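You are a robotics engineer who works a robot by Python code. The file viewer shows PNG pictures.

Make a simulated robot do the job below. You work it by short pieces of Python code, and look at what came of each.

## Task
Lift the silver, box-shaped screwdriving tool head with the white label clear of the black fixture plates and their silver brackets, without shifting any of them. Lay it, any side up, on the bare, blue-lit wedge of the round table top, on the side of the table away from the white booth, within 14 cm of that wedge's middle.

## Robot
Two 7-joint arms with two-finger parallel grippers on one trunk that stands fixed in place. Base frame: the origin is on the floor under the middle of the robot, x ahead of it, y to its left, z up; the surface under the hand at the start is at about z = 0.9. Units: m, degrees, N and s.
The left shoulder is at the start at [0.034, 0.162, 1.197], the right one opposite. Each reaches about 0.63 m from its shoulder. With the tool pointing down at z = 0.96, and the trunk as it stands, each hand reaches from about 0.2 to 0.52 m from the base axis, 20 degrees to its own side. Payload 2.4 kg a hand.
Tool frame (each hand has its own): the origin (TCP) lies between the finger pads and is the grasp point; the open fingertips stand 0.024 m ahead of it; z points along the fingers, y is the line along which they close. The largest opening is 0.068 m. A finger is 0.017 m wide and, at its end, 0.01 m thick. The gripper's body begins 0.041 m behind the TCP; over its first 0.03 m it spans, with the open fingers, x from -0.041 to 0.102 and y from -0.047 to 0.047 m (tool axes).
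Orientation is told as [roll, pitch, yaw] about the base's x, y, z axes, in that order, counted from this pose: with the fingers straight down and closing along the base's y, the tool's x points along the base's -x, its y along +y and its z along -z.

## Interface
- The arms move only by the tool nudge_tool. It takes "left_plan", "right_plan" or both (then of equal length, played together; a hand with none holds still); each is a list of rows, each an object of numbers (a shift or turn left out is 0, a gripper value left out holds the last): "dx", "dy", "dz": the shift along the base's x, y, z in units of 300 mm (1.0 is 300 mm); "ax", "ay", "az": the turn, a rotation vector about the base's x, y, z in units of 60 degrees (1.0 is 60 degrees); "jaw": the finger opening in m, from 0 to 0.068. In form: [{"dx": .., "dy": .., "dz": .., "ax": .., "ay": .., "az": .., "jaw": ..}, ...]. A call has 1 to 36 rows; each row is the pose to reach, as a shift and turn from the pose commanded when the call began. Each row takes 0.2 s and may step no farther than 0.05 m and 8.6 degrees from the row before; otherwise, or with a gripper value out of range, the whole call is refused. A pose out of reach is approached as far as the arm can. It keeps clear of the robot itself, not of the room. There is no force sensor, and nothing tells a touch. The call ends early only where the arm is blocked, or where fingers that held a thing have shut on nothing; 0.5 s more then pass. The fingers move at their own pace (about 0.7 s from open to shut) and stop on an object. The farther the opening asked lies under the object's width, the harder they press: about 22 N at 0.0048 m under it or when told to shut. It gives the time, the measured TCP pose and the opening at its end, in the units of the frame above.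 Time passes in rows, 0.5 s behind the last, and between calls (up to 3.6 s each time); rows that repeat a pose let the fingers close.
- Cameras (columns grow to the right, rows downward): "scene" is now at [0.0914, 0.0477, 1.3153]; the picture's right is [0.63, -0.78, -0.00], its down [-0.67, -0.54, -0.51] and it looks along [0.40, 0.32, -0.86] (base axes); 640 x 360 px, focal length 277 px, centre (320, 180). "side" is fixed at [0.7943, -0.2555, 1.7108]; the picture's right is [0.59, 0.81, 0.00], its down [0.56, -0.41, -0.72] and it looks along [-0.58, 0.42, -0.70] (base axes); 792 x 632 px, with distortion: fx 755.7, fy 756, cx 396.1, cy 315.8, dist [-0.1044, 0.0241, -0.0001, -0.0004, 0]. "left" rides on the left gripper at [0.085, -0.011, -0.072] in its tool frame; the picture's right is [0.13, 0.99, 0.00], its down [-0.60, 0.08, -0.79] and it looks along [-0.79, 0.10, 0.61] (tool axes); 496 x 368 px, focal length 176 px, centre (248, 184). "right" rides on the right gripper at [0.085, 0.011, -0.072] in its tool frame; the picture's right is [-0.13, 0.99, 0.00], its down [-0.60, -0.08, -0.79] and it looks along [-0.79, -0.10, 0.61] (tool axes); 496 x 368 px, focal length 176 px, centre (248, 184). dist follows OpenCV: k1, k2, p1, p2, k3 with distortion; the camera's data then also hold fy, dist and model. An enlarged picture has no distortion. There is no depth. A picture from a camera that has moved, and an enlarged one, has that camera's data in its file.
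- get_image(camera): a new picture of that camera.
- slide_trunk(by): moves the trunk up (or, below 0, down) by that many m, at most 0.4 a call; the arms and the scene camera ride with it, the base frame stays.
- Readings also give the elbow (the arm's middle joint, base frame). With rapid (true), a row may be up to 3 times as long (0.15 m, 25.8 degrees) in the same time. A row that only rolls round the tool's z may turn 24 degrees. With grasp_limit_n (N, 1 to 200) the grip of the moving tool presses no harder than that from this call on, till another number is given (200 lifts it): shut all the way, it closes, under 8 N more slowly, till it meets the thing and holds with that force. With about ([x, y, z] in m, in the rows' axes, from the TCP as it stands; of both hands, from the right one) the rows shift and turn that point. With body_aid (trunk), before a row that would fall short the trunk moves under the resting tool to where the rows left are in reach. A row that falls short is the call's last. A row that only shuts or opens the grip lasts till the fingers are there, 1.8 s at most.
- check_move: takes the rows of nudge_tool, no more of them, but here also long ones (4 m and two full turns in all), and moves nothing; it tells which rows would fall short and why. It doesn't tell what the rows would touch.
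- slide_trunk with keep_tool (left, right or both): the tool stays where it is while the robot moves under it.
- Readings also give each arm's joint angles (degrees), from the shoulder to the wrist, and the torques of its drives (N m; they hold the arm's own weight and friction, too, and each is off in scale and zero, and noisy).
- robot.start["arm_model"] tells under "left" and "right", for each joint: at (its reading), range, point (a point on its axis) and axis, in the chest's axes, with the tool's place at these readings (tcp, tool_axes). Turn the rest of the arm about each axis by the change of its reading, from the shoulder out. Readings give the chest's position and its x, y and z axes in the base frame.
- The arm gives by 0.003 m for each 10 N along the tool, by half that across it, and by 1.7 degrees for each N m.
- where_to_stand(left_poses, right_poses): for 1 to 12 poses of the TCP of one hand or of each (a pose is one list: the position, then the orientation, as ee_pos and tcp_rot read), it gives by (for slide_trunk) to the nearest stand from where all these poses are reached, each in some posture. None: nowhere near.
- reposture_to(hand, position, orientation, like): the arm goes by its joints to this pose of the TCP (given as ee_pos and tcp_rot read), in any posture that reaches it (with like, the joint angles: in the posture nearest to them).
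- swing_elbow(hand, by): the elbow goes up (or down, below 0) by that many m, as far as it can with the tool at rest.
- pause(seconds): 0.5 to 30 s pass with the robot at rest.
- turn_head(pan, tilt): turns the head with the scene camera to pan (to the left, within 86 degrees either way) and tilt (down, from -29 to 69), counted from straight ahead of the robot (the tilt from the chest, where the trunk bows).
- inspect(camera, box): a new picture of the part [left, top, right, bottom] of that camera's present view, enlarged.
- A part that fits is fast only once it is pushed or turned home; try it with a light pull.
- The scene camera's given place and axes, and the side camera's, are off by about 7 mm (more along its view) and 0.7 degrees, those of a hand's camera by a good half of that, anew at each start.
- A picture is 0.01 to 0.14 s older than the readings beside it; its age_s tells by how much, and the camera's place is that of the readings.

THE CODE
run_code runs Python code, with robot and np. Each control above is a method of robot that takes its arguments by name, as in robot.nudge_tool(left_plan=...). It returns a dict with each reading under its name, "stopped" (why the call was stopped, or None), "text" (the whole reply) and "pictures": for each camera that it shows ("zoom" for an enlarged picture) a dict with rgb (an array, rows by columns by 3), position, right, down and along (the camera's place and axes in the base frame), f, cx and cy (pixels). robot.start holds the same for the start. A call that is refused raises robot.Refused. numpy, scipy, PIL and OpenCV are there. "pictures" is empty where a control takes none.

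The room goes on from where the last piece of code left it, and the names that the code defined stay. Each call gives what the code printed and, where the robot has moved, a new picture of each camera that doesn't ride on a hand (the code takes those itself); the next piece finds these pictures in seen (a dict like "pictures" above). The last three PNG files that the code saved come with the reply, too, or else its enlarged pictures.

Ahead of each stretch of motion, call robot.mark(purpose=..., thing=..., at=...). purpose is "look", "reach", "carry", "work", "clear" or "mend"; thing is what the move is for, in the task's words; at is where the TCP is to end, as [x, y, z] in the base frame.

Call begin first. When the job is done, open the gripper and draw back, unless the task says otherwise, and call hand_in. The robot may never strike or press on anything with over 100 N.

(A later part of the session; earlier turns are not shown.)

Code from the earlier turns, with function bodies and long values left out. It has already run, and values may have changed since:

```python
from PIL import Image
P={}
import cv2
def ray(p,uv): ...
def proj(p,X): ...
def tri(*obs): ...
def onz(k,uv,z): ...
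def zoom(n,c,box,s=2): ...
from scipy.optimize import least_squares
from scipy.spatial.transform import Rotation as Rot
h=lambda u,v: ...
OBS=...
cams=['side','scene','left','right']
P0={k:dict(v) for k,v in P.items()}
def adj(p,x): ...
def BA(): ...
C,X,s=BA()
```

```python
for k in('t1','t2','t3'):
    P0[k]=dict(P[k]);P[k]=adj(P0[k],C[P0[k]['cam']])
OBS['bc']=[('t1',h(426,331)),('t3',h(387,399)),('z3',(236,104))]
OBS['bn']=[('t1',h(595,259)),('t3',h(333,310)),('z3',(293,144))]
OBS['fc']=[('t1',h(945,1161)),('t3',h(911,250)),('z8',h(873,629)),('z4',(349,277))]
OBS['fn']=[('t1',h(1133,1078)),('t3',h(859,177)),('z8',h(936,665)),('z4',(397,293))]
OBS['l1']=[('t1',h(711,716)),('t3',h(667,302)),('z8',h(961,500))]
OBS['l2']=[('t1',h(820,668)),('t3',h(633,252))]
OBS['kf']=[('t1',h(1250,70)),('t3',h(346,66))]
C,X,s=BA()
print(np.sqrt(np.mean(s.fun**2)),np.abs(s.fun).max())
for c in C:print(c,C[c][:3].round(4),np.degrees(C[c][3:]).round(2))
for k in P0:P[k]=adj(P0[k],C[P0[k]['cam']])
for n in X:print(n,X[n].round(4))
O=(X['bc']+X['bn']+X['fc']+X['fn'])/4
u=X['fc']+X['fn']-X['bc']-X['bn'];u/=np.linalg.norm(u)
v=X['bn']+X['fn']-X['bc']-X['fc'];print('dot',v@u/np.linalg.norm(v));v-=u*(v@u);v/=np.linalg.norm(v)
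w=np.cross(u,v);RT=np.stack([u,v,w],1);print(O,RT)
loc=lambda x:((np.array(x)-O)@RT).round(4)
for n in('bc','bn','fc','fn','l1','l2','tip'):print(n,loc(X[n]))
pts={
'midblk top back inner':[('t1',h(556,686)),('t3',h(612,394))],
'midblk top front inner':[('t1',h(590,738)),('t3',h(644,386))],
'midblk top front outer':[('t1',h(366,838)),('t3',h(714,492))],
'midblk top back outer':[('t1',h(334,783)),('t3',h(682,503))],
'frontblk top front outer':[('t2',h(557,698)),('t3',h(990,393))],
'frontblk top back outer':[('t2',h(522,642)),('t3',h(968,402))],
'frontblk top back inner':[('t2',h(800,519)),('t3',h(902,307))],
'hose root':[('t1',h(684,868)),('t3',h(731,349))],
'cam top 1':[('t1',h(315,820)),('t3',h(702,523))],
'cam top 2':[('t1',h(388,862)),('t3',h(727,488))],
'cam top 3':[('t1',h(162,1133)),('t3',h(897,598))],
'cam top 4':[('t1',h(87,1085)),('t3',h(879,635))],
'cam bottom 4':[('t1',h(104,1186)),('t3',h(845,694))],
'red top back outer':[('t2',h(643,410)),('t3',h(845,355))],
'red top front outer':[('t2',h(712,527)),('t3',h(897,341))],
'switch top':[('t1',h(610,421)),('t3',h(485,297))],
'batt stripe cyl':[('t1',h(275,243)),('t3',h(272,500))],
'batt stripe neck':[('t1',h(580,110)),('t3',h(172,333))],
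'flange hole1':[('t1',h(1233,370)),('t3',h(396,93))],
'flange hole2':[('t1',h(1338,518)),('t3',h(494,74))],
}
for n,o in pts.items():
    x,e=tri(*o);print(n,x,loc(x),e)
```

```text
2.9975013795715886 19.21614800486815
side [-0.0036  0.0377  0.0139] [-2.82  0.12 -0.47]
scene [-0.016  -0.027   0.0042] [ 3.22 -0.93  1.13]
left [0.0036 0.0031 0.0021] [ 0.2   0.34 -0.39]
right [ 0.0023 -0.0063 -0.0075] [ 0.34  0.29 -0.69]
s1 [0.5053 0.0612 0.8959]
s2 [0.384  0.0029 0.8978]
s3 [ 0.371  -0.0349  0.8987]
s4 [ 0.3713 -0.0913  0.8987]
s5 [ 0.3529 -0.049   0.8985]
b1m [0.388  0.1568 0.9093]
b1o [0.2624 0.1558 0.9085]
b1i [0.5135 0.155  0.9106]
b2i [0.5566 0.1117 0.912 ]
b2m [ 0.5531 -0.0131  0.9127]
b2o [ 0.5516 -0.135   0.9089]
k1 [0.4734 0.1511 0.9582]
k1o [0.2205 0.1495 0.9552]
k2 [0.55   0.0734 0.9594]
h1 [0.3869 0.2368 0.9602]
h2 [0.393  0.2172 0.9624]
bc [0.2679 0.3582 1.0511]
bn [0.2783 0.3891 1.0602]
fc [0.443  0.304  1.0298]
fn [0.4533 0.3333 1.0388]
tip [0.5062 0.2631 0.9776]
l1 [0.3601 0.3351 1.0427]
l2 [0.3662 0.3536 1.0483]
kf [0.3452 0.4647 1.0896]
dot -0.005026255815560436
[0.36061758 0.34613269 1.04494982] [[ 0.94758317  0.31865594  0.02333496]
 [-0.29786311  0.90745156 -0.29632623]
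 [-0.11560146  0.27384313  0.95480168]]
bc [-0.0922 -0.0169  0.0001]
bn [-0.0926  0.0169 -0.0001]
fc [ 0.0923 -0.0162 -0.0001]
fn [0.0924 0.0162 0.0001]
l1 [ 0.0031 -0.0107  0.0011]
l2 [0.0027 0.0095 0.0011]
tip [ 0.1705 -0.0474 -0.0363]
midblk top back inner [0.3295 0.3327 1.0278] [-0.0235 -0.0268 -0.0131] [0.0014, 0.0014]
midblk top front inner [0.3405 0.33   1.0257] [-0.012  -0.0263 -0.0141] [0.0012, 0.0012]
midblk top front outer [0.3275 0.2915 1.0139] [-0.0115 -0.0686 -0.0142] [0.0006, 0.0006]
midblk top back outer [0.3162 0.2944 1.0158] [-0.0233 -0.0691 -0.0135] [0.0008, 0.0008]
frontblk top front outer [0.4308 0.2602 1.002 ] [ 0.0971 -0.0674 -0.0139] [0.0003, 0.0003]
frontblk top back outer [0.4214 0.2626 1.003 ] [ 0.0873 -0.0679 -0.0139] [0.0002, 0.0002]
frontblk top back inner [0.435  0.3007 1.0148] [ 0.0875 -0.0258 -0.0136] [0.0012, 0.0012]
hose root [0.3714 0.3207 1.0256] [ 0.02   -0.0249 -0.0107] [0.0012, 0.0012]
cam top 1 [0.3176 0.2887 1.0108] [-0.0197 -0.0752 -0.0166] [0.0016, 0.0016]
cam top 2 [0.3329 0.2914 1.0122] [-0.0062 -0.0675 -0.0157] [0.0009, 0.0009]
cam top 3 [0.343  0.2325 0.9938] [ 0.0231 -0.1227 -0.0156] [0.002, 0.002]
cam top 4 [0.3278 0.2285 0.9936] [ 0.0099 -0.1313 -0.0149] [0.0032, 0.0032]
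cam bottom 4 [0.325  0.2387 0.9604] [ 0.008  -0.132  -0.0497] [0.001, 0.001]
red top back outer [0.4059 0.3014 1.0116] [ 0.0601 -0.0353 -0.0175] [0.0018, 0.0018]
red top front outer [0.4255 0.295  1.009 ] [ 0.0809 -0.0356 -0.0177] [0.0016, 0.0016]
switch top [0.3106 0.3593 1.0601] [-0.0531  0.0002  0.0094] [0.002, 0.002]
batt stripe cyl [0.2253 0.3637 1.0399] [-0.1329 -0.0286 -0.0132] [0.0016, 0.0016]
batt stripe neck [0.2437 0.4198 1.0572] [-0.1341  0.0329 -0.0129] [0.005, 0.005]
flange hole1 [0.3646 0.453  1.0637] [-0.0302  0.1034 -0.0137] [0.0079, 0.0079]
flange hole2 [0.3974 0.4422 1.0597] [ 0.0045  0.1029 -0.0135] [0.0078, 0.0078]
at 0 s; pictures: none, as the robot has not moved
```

```python
del OBS['kf']
def refit():
    global C,X,O,RT,u,v,w
    C,X,s=BA()
    print(np.sqrt(np.mean(s.fun**2)),np.abs(s.fun).max())
    for c in C:print(c,C[c][:3].round(4),np.degrees(C[c][3:]).round(2))
    for k in P0:P[k]=adj(P0[k],C[P0[k]['cam']])
    O=(X['bc']+X['bn']+X['fc']+X['fn'])/4
    u=X['fc']+X['fn']-X['bc']-X['bn'];u/=np.linalg.norm(u)
    v=X['bn']+X['fn']-X['bc']-X['fc'];print('dot',v@u/np.linalg.norm(v));v-=u*(v@u);v/=np.linalg.norm(v)
    w=np.cross(u,v);RT=np.stack([u,v,w],1);print(O,RT)
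refit()
for n in X:print(n,X[n].round(4),loc(X[n]))
for n,o in pts.items():
    x,e=tri(*o);print(n,x,loc(x),e)
def onp(k,uv,ax,val):
    o,d=ray(P[k],uv);o=(o-O)@RT;d=d@RT
    return (o+d*(val-o[ax])/d[ax]).round(4)
print('body corners top',onp('t2',h(850,530),2,-.002),onp('t2',h(1160,400),2,-.002),onp('t1',h(378,328),2,-.002),onp('t1',h(615,226),2,-.002))
print('bottom front',onp('t2',h(865,735),0,.099),onp('t2',h(1146,608),0,.099))
```

```text
0.574541970035752 3.1691849642195677
side [-0.0028  0.0012 -0.0038] [ 0.18  0.12 -0.08]
scene [-0.0104  0.0028  0.0158] [ 0.42 -0.16  0.04]
left [ 0.0025  0.0014 -0.0004] [ 0.02 -0.09  0.12]
right [ 0.0015 -0.0026 -0.0033] [-0.25 -0.02  0.01]
dot 0.0028652449665347215
[0.3559741  0.34354363 1.05234422] [[ 0.95132522  0.30151133  0.06380631]
 [-0.26998654  0.91518433 -0.29924056]
 [-0.14861896  0.26744825  0.95204193]]
s1 [0.5065 0.0631 0.8999] [ 0.2415 -0.2521 -0.0516]
s2 [0.3869 0.0045 0.9007] [ 0.1435 -0.3415 -0.041 ]
s3 [ 0.3746 -0.0337  0.9009] [ 0.1421 -0.3801 -0.0301]
s4 [ 0.3764 -0.091   0.9004] [ 0.1594 -0.4322 -0.0133]
s5 [ 0.3567 -0.048   0.9003] [ 0.129  -0.3987 -0.0275]
b1m [0.3874 0.1585 0.9142] [ 0.1004 -0.1968 -0.0741]
b1o [0.2627 0.159  0.915 ] [-0.0184 -0.2338 -0.0815]
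b1i [0.5125 0.1576 0.9155] [ 0.2195 -0.1596 -0.0646]
b2i [0.5563 0.1138 0.916 ] [ 0.2729 -0.1863 -0.0483]
b2m [ 0.5559 -0.0117  0.9167] [ 0.3062 -0.3012 -0.01  ]
b2o [ 0.5547 -0.1353  0.9172] [ 0.3384 -0.4145  0.0273]
k1 [0.4723 0.1531 0.9622] [ 0.1754 -0.1634 -0.0215]
k1o [0.2211 0.1537 0.9625] [-0.0637 -0.2385 -0.0374]
k2 [0.5507 0.0752 0.9626] [ 0.2711 -0.2109  0.0073]
h1 [0.3843 0.2374 0.9659] [ 0.0685 -0.1117 -0.0487]
h2 [0.3908 0.2182 0.9677] [ 0.0795 -0.1268 -0.0409]
bc [0.2644 0.3533 1.0617] [-0.0912 -0.0162  0.0001]
bn [0.2741 0.383  1.0701] [-0.0912  0.0162 -0.0001]
fc [0.4378 0.3043 1.0344] [ 0.0911 -0.016  -0.0001]
fn [0.4476 0.3335 1.0432] [0.0913 0.016  0.0001]
tip [0.5024 0.2648 0.9814] [ 0.1711 -0.0468 -0.0346]
l1 [0.3546 0.3335 1.0497] [ 0.0018 -0.0103  0.0004]
l2 [0.3604 0.352  1.0549] [0.0016 0.0097 0.0002]
midblk top back inner [0.3249 0.3305 1.0362] [-0.0236 -0.0256 -0.0134] [0.0002, 0.0002]
midblk top front inner [0.3358 0.3281 1.0336] [-0.0122 -0.0252 -0.0145] [0.0001, 0.0001]
midblk top front outer [0.3235 0.2904 1.0221] [-0.0121 -0.0665 -0.015 ] [0.0001, 0.0001]
midblk top back outer [0.3123 0.293  1.0246] [-0.0238 -0.0668 -0.0141] [0.0001, 0.0001]
frontblk top front outer [0.4265 0.2612 1.0067] [ 0.0961 -0.0663 -0.0143] [0.0006, 0.0006]
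frontblk top back outer [0.4172 0.2635 1.008 ] [ 0.0864 -0.0667 -0.0144] [0.0005, 0.0005]
frontblk top back inner [0.43   0.3012 1.0194] [ 0.0868 -0.0252 -0.014 ] [0.0001, 0.0001]
hose root [0.3663 0.3197 1.0323] [ 0.0192 -0.0241 -0.0113] [0.0001, 0.0001]
cam top 1 [0.3138 0.2875 1.0196] [-0.0201 -0.0728 -0.0171] [0.0007, 0.0007]
cam top 2 [0.3288 0.2904 1.0203] [-0.0067 -0.0654 -0.0163] [0.0003, 0.0003]
cam top 3 [0.3401 0.2334 1.0007] [ 0.0223 -0.1194 -0.0172] [0.0004, 0.0004]
cam top 4 [0.3251 0.2293 1.0011] [ 0.0091 -0.1276 -0.0166] [0.0004, 0.0004]
cam bottom 4 [0.3228 0.2395 0.9682] [ 0.009  -0.1277 -0.0511] [0.0003, 0.0003]
red top back outer [0.4011 0.3016 1.0171] [ 0.0595 -0.0342 -0.0181] [0.0008, 0.0008]
red top front outer [0.4207 0.2955 1.0139] [ 0.0803 -0.0347 -0.0181] [0.0005, 0.0005]
switch top [0.3056 0.3554 1.0688] [-0.0536  0.0001  0.0089] [0.0001, 0.0001]
batt stripe cyl [0.2234 0.3567 1.0532] [-0.1298 -0.0277 -0.0116] [0.0001, 0.0001]
batt stripe neck [0.241  0.4116 1.069 ] [-0.1302  0.0321 -0.0118] [0.0, 0.0]
flange hole1 [0.3589 0.4494 1.0696] [-0.0284  0.1024 -0.0151] [0.0, 0.0]
flange hole2 [0.3914 0.4399 1.0645] [ 0.0059  0.1021 -0.015 ] [0.0002, 0.0002]
body corners top [ 0.0967 -0.0232 -0.002 ] [ 0.0974  0.0225 -0.002 ] [-0.0973 -0.0226 -0.002 ] [-0.0972  0.0226 -0.002 ]
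bottom front [ 0.099  -0.0212 -0.0622] [ 0.099   0.0228 -0.061 ]
at 0 s; pictures: none, as the robot has not moved
```

```python
def zoom(n,c,box,s=2):
    p=robot.inspect(camera=c,box=box)['pictures']['zoom'];p['cam']=c
    P0[n]=p;P[n]=adj(p,C[c])
    im=Image.fromarray(p['rgb']);im.resize((int(im.width*s),int(im.height*s)),Image.LANCZOS).save(n+'.png')
zoom('g1','side',[240,170,400,325],1)
zoom('g2','side',[460,80,620,240],1)
zoom('g3','left',[255,80,385,180],2)
```

```text
at 0 s; pictures: g1.png, g2.png, g3.png
```

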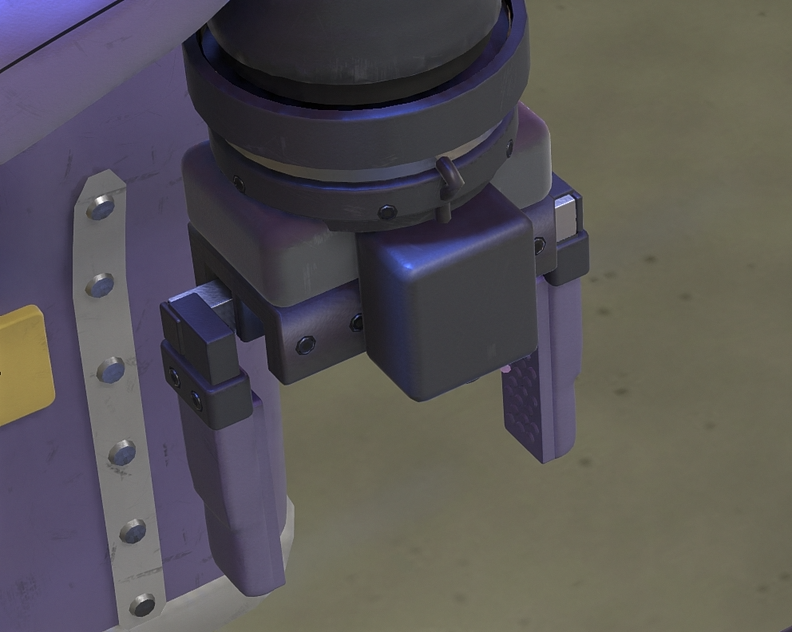

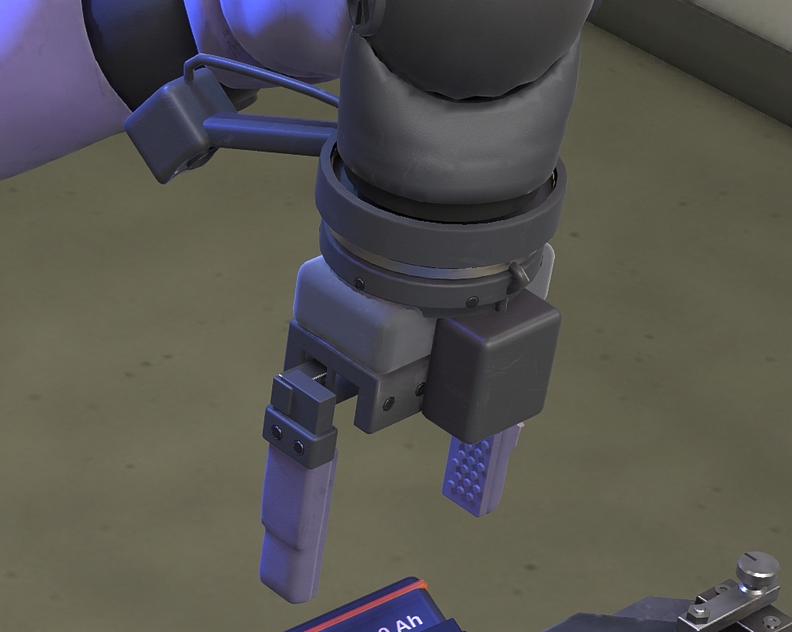

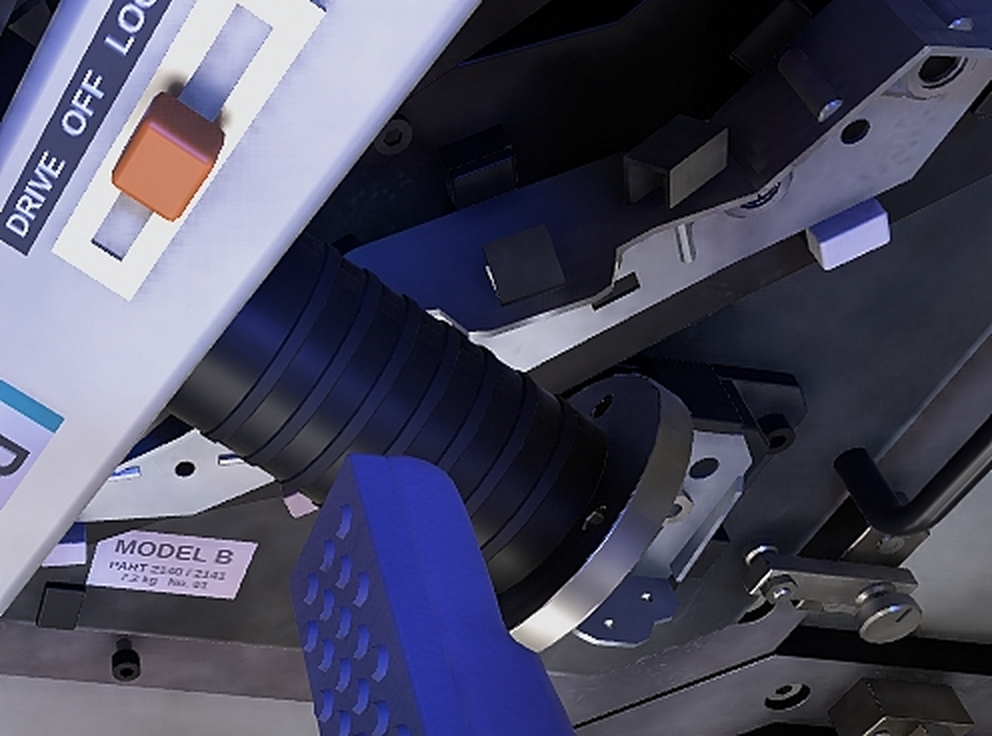

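```python
import itertools
def boxl(lo,hi):
    c=np.array(list(itertools.product(*zip(lo,hi))));return [c[[i,j]] for i in range(8) for j in range(i) if bin(i^j).count('1')==1]
def circ(c,ax,r):
    t=np.linspace(0,2*np.pi,40);a,b=[i for i in range(3) if i!=ax];p=np.tile(np.array(c,float),(40,1));p[:,a]+=r*np.cos(t);p[:,b]+=r*np.sin(t);return [p]
NU,NW=-.0112,-.032
MODEL=boxl((-.098,-.023,-.064),(.098,.023,0))+boxl((-.024,-.068,-.051),(-.012,-.023,-.013))+boxl((.086,-.068,-.051),(.097,-.023,-.013))+boxl((-.137,-.029,-.053),(-.098,.033,-.011))
for vv in(.023,.06,.102):MODEL+=circ((NU,vv,NW),1,.021)
for vv in(.102,.110):MODEL+=circ((NU,vv,NW),1,.0315)
for uu in(-.024,-.12):MODEL+=circ((uu,-.047,NW),0,.017)
MODEL+=[np.array([[.097,-.047,NW],[.172,-.047,NW]])]
for ww in(-.016,-.051):MODEL+=[np.array([[-.020,-.073,ww],[-.007,-.065,ww],[.022,-.119,ww],[.009,-.128,ww],[-.020,-.073,ww]])]
MODEL+=boxl((-.059,-.0055,0),(-.048,.0055,.009))
R0=np.diag([-1.,1,-1])
def Rof(rpy):return Rot.from_euler('xyz',rpy,degrees=True).as_matrix()@R0
def rpyof(R):return Rot.from_matrix(R@R0.T).as_euler('xyz',degrees=True)
def fingers(pos,R,g):
    L=boxl((-.0085,g/2,-.03),(.0085,g/2+.01,.024))+boxl((-.0085,-g/2-.01,-.03),(.0085,-g/2,.024))
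    return [l@R.T+pos for l in L]
def draw(k,sets,s=1,name=None):
    p=P[k];im=cv2.resize(np.ascontiguousarray(p['rgb']),None,fx=s,fy=s,interpolation=cv2.INTER_CUBIC)
    for L,col in sets:
        for l in L:
            if ((l-p['position'])@p['along']).min()<.01:continue
            q=(proj(p,l)+.5)*s-.5
            cv2.polylines(im,[np.round(q*16).astype(np.int32)],False,col,1,cv2.LINE_AA,4)
    Image.fromarray(im).save((name or 'o_'+k)+'.png')
st=robot.start
W=[l@RT.T+O for l in MODEL];F=fingers(np.array(st['left_ee_pos']),Rof(st['left_tcp_rot']),.068)
draw('z1',[(W,(0,255,0)),(F,(255,255,0))],2)
draw('t3',[(W,(0,255,0)),(F,(255,255,0))],2)
draw('left',[(W,(0,255,0)),(F,(255,255,0))],3)
```

```text
at 0 s; pictures: o_z1.png, o_t3.png, o_left.png
```

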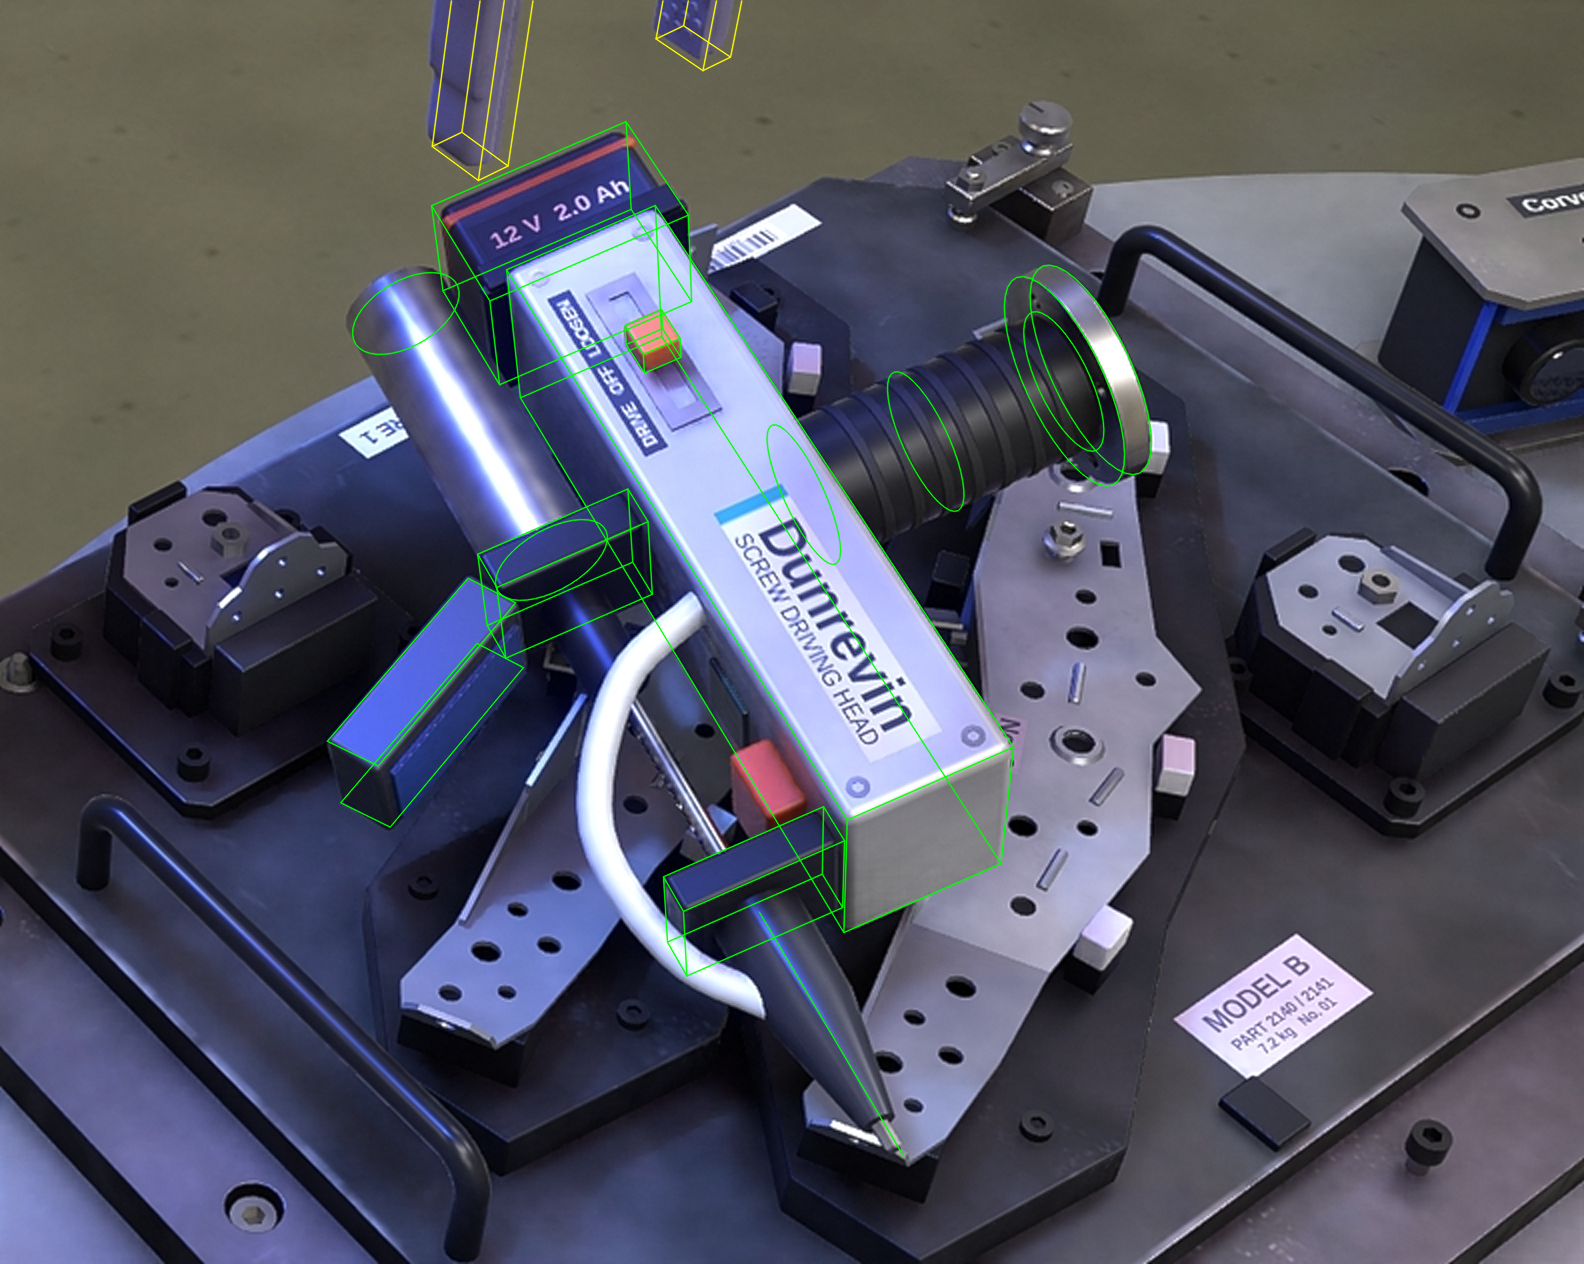

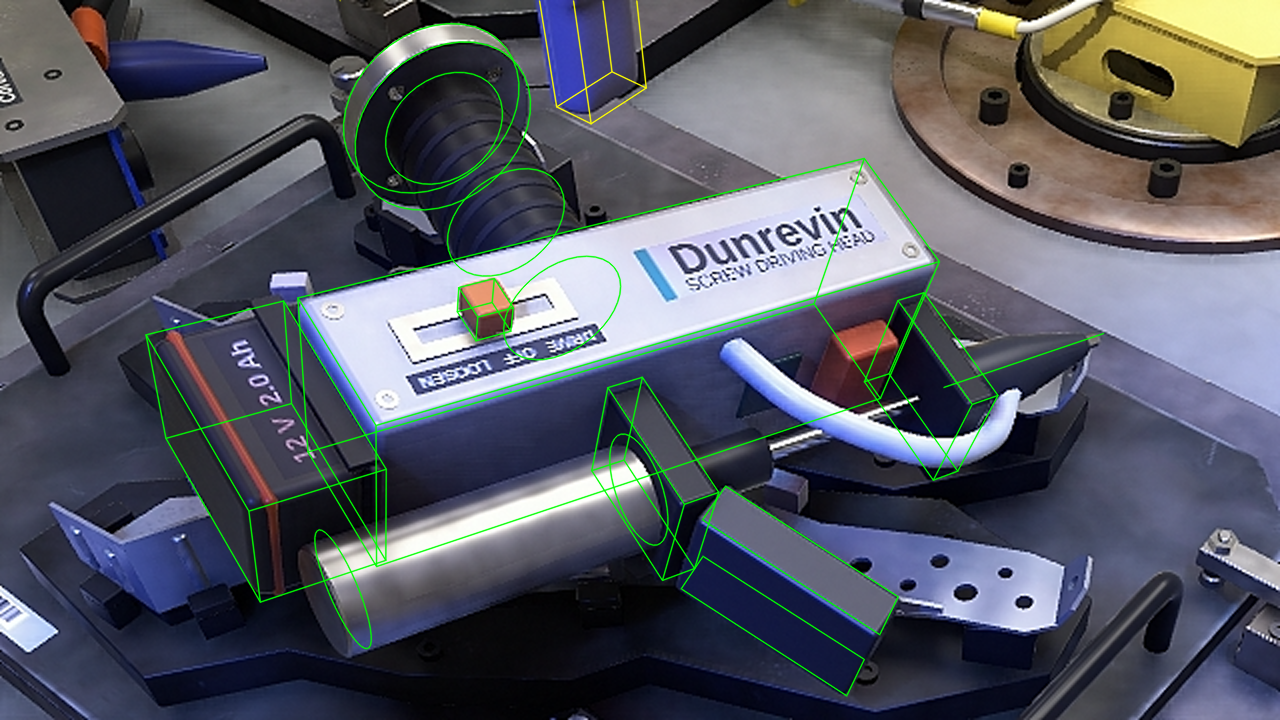

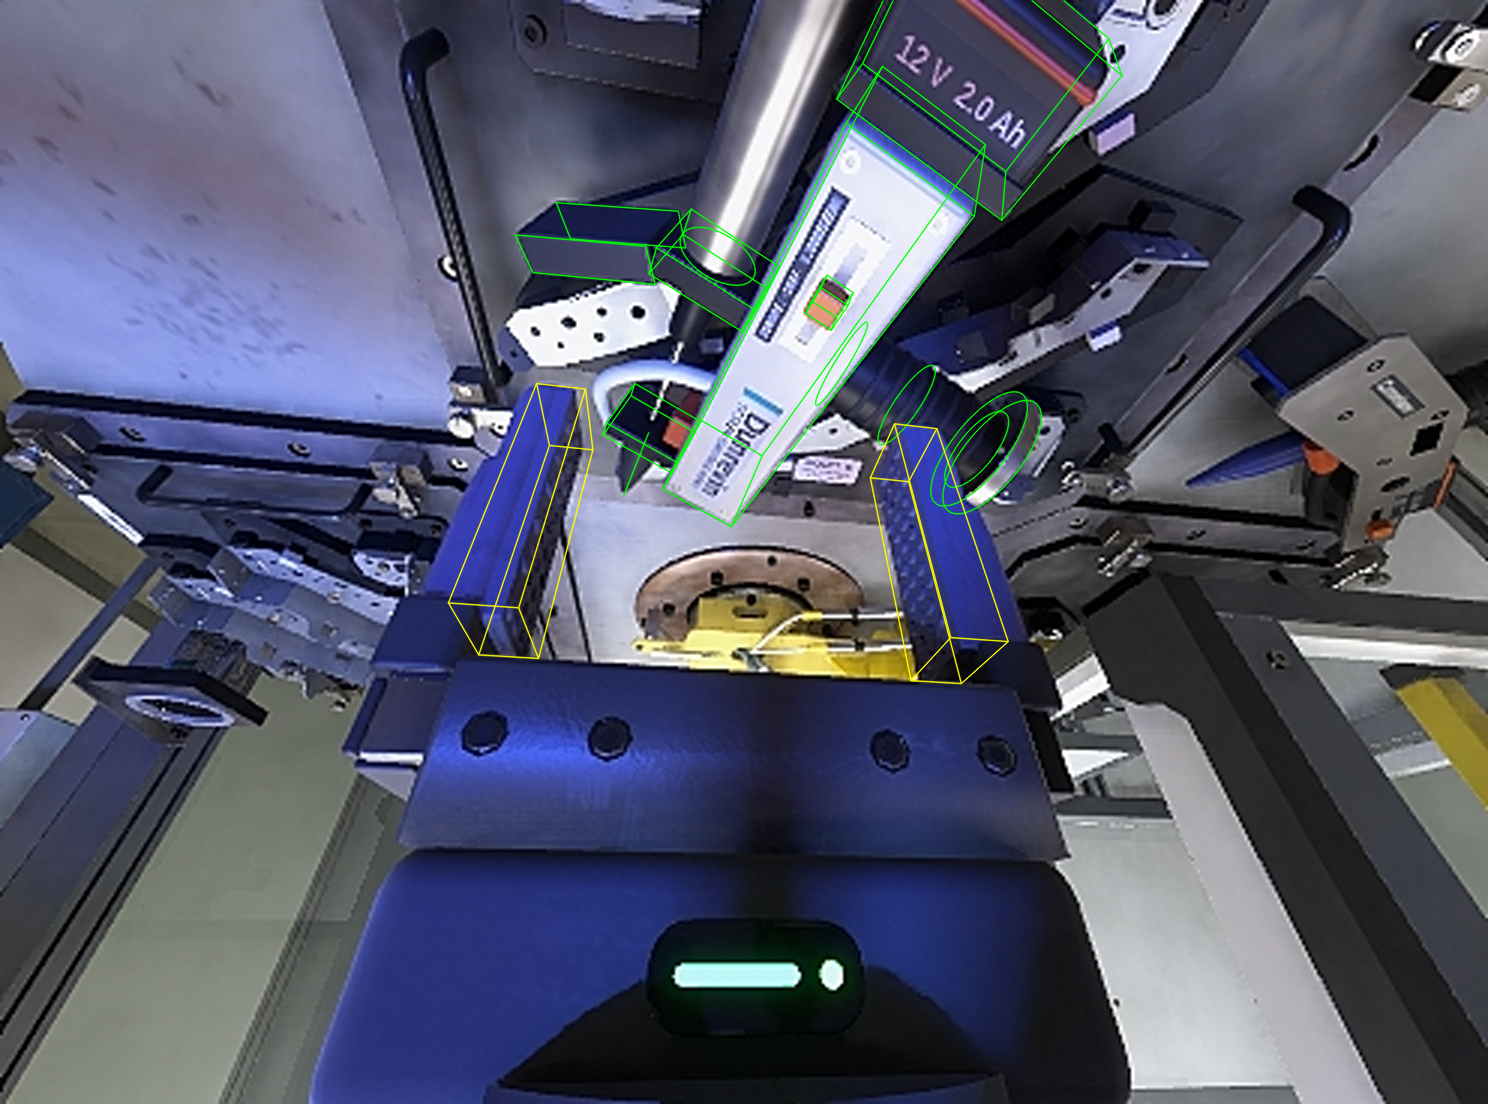

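```python
rim=[onz('z5',q,.9) for q in[(247,70),(183,160),(128,260),(85,380),(60,500),(46,630)]]+[onz('z6',h(*q),.9) for q in[(130,614),(340,654),(560,667),(800,645),(1000,587),(1165,498)]]
rim=np.array(rim)[:,:2]
s=least_squares(lambda x:np.linalg.norm(rim-x[:2],axis=1)-x[2],[.7,.3,.6]);print(s.x,s.fun.round(4));TC=s.x
print(rim)
e1=[onz('z5',q,.9) for q in[(247,72),(420,265),(588,441)]];print(e1)
e2=[onz('z6',h(*q),.9) for q in[(498,157),(830,327),(1160,495)]];print(e2)
g=np.mgrid[.1:.6:.002,-.3:.2:.002].reshape(2,-1).T
m=(np.linalg.norm(g-TC[:2],axis=1)<TC[2])&(g[:,0]<np.mean(e2,0)[0])&(g[:,1]<np.mean(e1,0)[1])
WM=g[m].mean(0);print('centroid',WM)
G=O+RT@np.array([NU,.033,-.028])
R1=np.stack([-v,-u,-w],1);R2=np.stack([v,u,-w],1)
print(G,rpyof(R1),rpyof(R2),np.linalg.det(R1))
def row(p0,Ra,p,Rb,jaw=None):
    d=(np.array(p)-p0)/.3;a=np.degrees(Rot.from_matrix(Rb@Ra.T).as_rotvec())/60
    r=dict(zip(('dx','dy','dz','ax','ay','az'),map(float,np.r_[d,a])))
    if jaw is not None:r['jaw']=float(jaw)
    return r
pL=np.array(st['left_ee_pos']);RL=Rof(st['left_tcp_rot'])
Rz=lambda a:Rot.from_euler('z',a,degrees=True).as_matrix()
for Rg in(R1,R2):
    RP=Rz(-38);OP=np.array([.39,0,.964])
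    Gp=OP+RP@np.array([NU,.033,-.028]);Rp=RP@RT.T@Rg
    seq=[(G+w*.085,Rg),(G,Rg),(G+[0,0,.09],Rg),(Gp+[0,0,.14],Rp),(Gp,Rp)]
    r=robot.check_move(left_plan=[row(pL,RL,*q) for q in seq]);print(Gp,rpyof(Rp));print(r['text']);print({k:v for k,v in r.items() if k not in('text','pictures')})
    print(robot.where_to_stand(left_poses=[list(map(float,np.r_[p,rpyof(R)])) for p,R in seq])['text'])
```

```text
[0.78144088 0.38257305 0.63768489] [ 0.0001 -0.0009  0.0002  0.0001 -0.0005 -0.      0.0006 -0.0003 -0.0001
  0.0006  0.0004 -0.0002]
[[ 0.1916  0.14  ]
 [ 0.2308  0.0628]
 [ 0.2757 -0.0062]
 [ 0.3312 -0.0692]
 [ 0.3861 -0.1171]
 [ 0.4427 -0.1577]
 [ 0.194   0.133 ]
 [ 0.2362  0.0524]
 [ 0.2895 -0.0231]
 [ 0.3621 -0.0987]
 [ 0.4425 -0.158 ]
 [ 0.535  -0.2053]]
[array([0.1931, 0.139 , 0.9   ]), array([0.383, 0.135, 0.9  ]), array([0.528 , 0.1366, 0.9   ])]
[array([0.5346, 0.1343, 0.9   ]), array([ 0.5347, -0.0528,  0.9   ]), array([ 0.5352, -0.2032,  0.9   ])]
centroid [0.4062112  0.00804805]
[0.35348256 0.3851473  1.03617737] [  8.87257563 -15.51247888  71.76531496] [  -8.87257563   15.51247888 -108.23468504] 0.9999999999999999
[0.40149111 0.03289976 0.936     ] [ 0.  0. 52.]
every row is in reach
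{'stopped': None, 'every row is in reach': ''}
by: 0.0
[0.40149111 0.03289976 0.936     ] [   0.    0. -128.]
every row is in reach
{'stopped': None, 'every row is in reach': ''}
by: 0.0
at 0 s; pictures: scene, side
```

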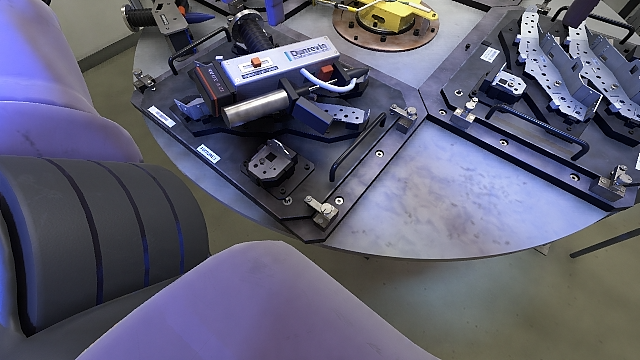

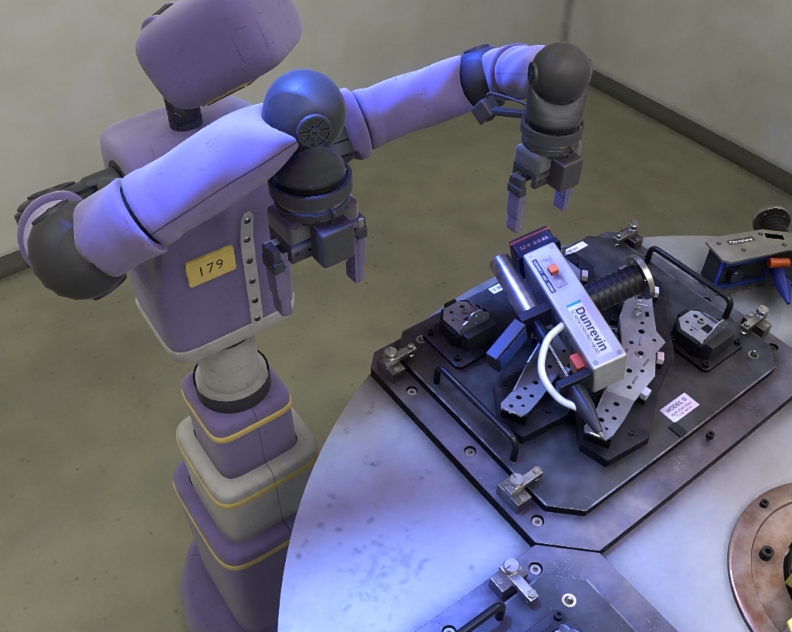

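```python
def ease(n):
    t=np.arange(1,n+1)/n;return .5-.5*np.cos(np.pi*t)
def slerp(Ra,Rb,s):return Rot.from_rotvec(Rot.from_matrix(Rb@Ra.T).as_rotvec()*s).as_matrix()@Ra
def steps(rows):
    a=np.array([[0]*6]+[[r.get(k,0) for k in('dx','dy','dz','ax','ay','az')] for r in rows]);d=np.diff(a,axis=0)
    return (np.linalg.norm(d[:,:3],axis=1).max()*.3).round(4),(np.linalg.norm(d[:,3:],axis=1).max()*60).round(2)
PRE=O+RT@np.array([NU,.035,.040])
mid=PRE+w*.05
n=15
Lp=[row(pL,RL,(1-s)**2*pL+2*s*(1-s)*mid+s*s*PRE,slerp(RL,R1,s),.068) for s in ease(n)]
Rp_=[dict(dx=-.015/.3*s,dy=-.18/.3*s) for s in map(float,ease(n))]
print(PRE,steps(Lp),steps(Rp_))
ck=robot.check_move(left_plan=Lp,right_plan=Rp_)['text'];print(ck)
if 'every row is in reach' in ck:
    robot.mark(purpose='reach',thing='silver screwdriving tool head',at=[float(x) for x in G])
    r=robot.nudge_tool(left_plan=Lp,right_plan=Rp_);print(r['text'])
    cmdP,cmdR=PRE.copy(),R1.copy()
    p=robot.get_image(camera='left')['pictures']['left'];P['L1']=p
    Image.fromarray(p['rgb']).resize((1488,1104),Image.LANCZOS).save('L1.png')
```

```text
[0.35842441 0.36662931 1.10145112] (np.float64(0.0119), np.float64(7.83)) (np.float64(0.0189), np.float64(0.0))
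every row is in reach
clock: 4.2
left_ee_pos: [0.3564, 0.3646, 1.1036]
left_tcp_rot: [8.9, -15.5, 71.8]
left_grip_width: 0.0684
left_joint angles: [118.8, 65.5, -109.3, 88.2, 84.8, -103.7, 91.9]
left_joint torques: [4.29, -2.88, 4.96, -0.42, -0.11, -0.12, 0.01]
left_elbow: [0.1461, 0.3705, 1.2417]
right_ee_pos: [0.3113, -0.1837, 1.2505]
right_tcp_rot: [-0.1, 0.1, 0.0]
right_grip_width: 0.068
right_joint angles: [144.5, 47.5, -106.9, 94.8, -54.4, 108.7, -131.9]
right_joint torques: [5.63, -3.13, 2.78, -1.92, 0.07, 0.04, -0.01]
right_elbow: [0.1524, -0.3244, 1.3337]
left joints allow a turn about the tool's z of: [260.0, -80.0]
right joints allow a turn about the tool's z of: [320.0, -40.0]
trunk travel left (down, up): [-0.411, 0.439]
chest position: [0.0178, 0.0011, 1.1987]
chest axes: [[0.998, 0.0, -0.0627], [0.0, 1.0, -0.0007], [0.0627, 0.0007, 0.998]]
head pan, tilt: [38.7, 59.1]
at 4 s; pictures: scene, side, L1.png
```

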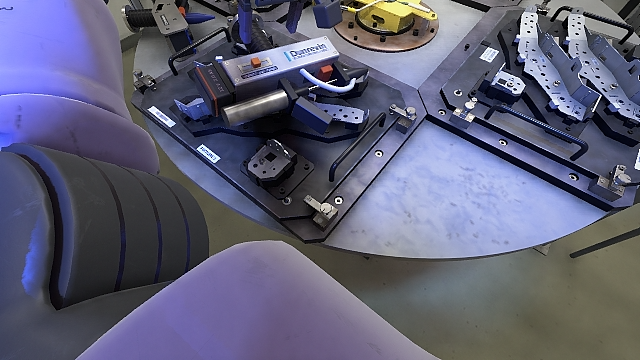

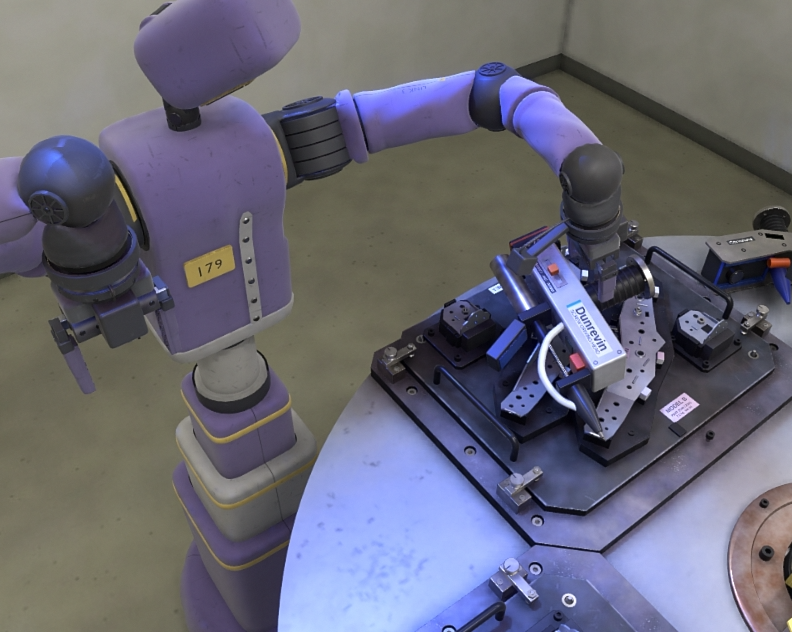

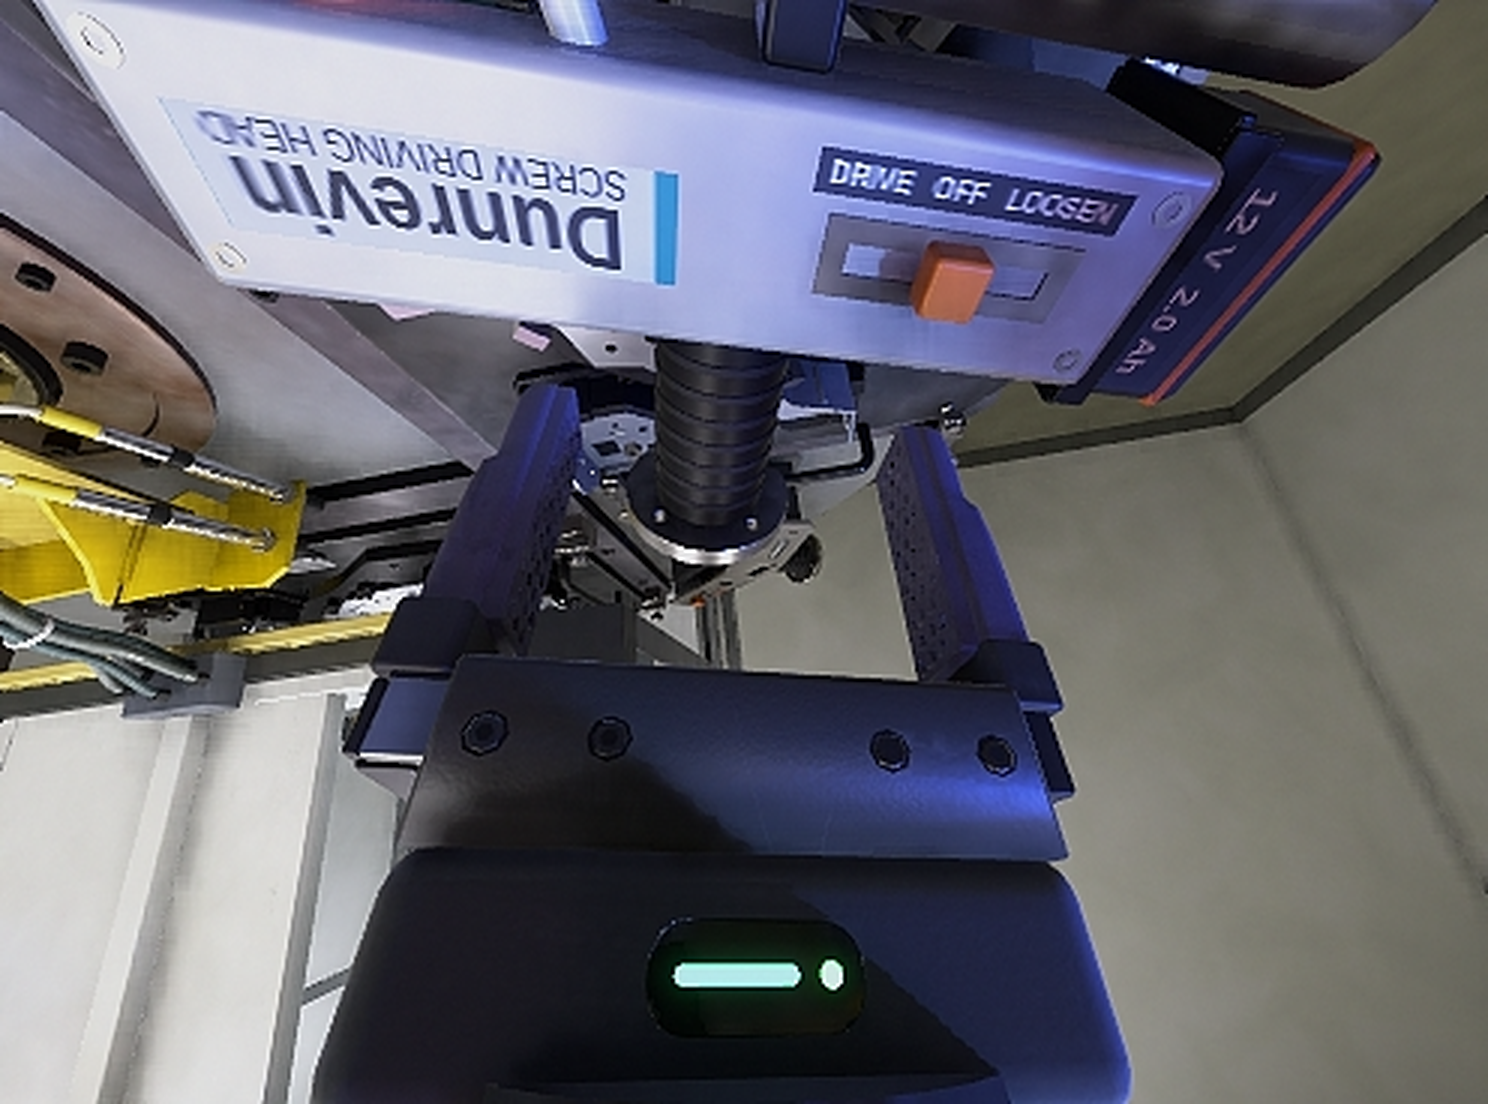

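```python
pm=np.array(r['left_ee_pos']);Rm=Rof(r['left_tcp_rot'])
print('meas loc',loc(pm),'cmd loc',loc(cmdP))
h3=lambda u,v:((u+.5)/3-.5,(v+.5)/3-.5)
feat={'bc':h3(1170,210),'bn':h3(1067,360),'fc':h3(95,38),'fn':h3(229,257),'l1':h3(678,174),'l2':h3(674,285)}
XX=np.array([X[n] for n in feat]+[tri(*pts['flange hole1'])[0],tri(*pts['flange hole2'])[0]]);UV=np.array(list(feat.values())+[h3(752,524),h3(659,516)])
L1raw=dict(p)
s=least_squares(lambda x:(proj(adj(L1raw,x),XX)-UV).ravel(),np.zeros(6));print(s.x[:3].round(4),np.degrees(s.x[3:]).round(2),s.fun.round(1))
print('cam offset in hand frame now',(Rm.T@s.x[:3]).round(4),np.degrees(Rm.T@s.x[3:]).round(2),' at start',(RL.T@C['left'][:3]).round(4))
P['L1']=adj(L1raw,s.x)
zoom('a1','side',[540,215,672,330]);zoom('a2','scene',[210,0,340,80])
F=fingers(pm,Rm,.068)
draw('a1',[(W,(0,255,0)),(F,(255,255,0))],2);draw('a2',[(W,(0,255,0)),(F,(255,255,0))],2);draw('L1',[(W,(0,255,0)),(F,(255,255,0))],3)
```

```text
meas loc [-0.0129  0.0331  0.0425] cmd loc [-0.0112  0.035   0.04  ]
[-0.0034  0.0065  0.001 ] [0.31 0.13 0.11] [ 0.1  0.3 -0.3  0.3  0.2  0.4 -0.7 -0.1 -0.2 -0.5  0.6 -0.4  0.3 -0.
  0.3 -0. ]
cam offset in hand frame now [-0.0052  0.0051  0.0012] [-0.24 -0.25 -0.08]  at start [-0.0025  0.0014  0.0004]
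at 4 s; pictures: o_a1.png, o_a2.png, o_L1.png
```

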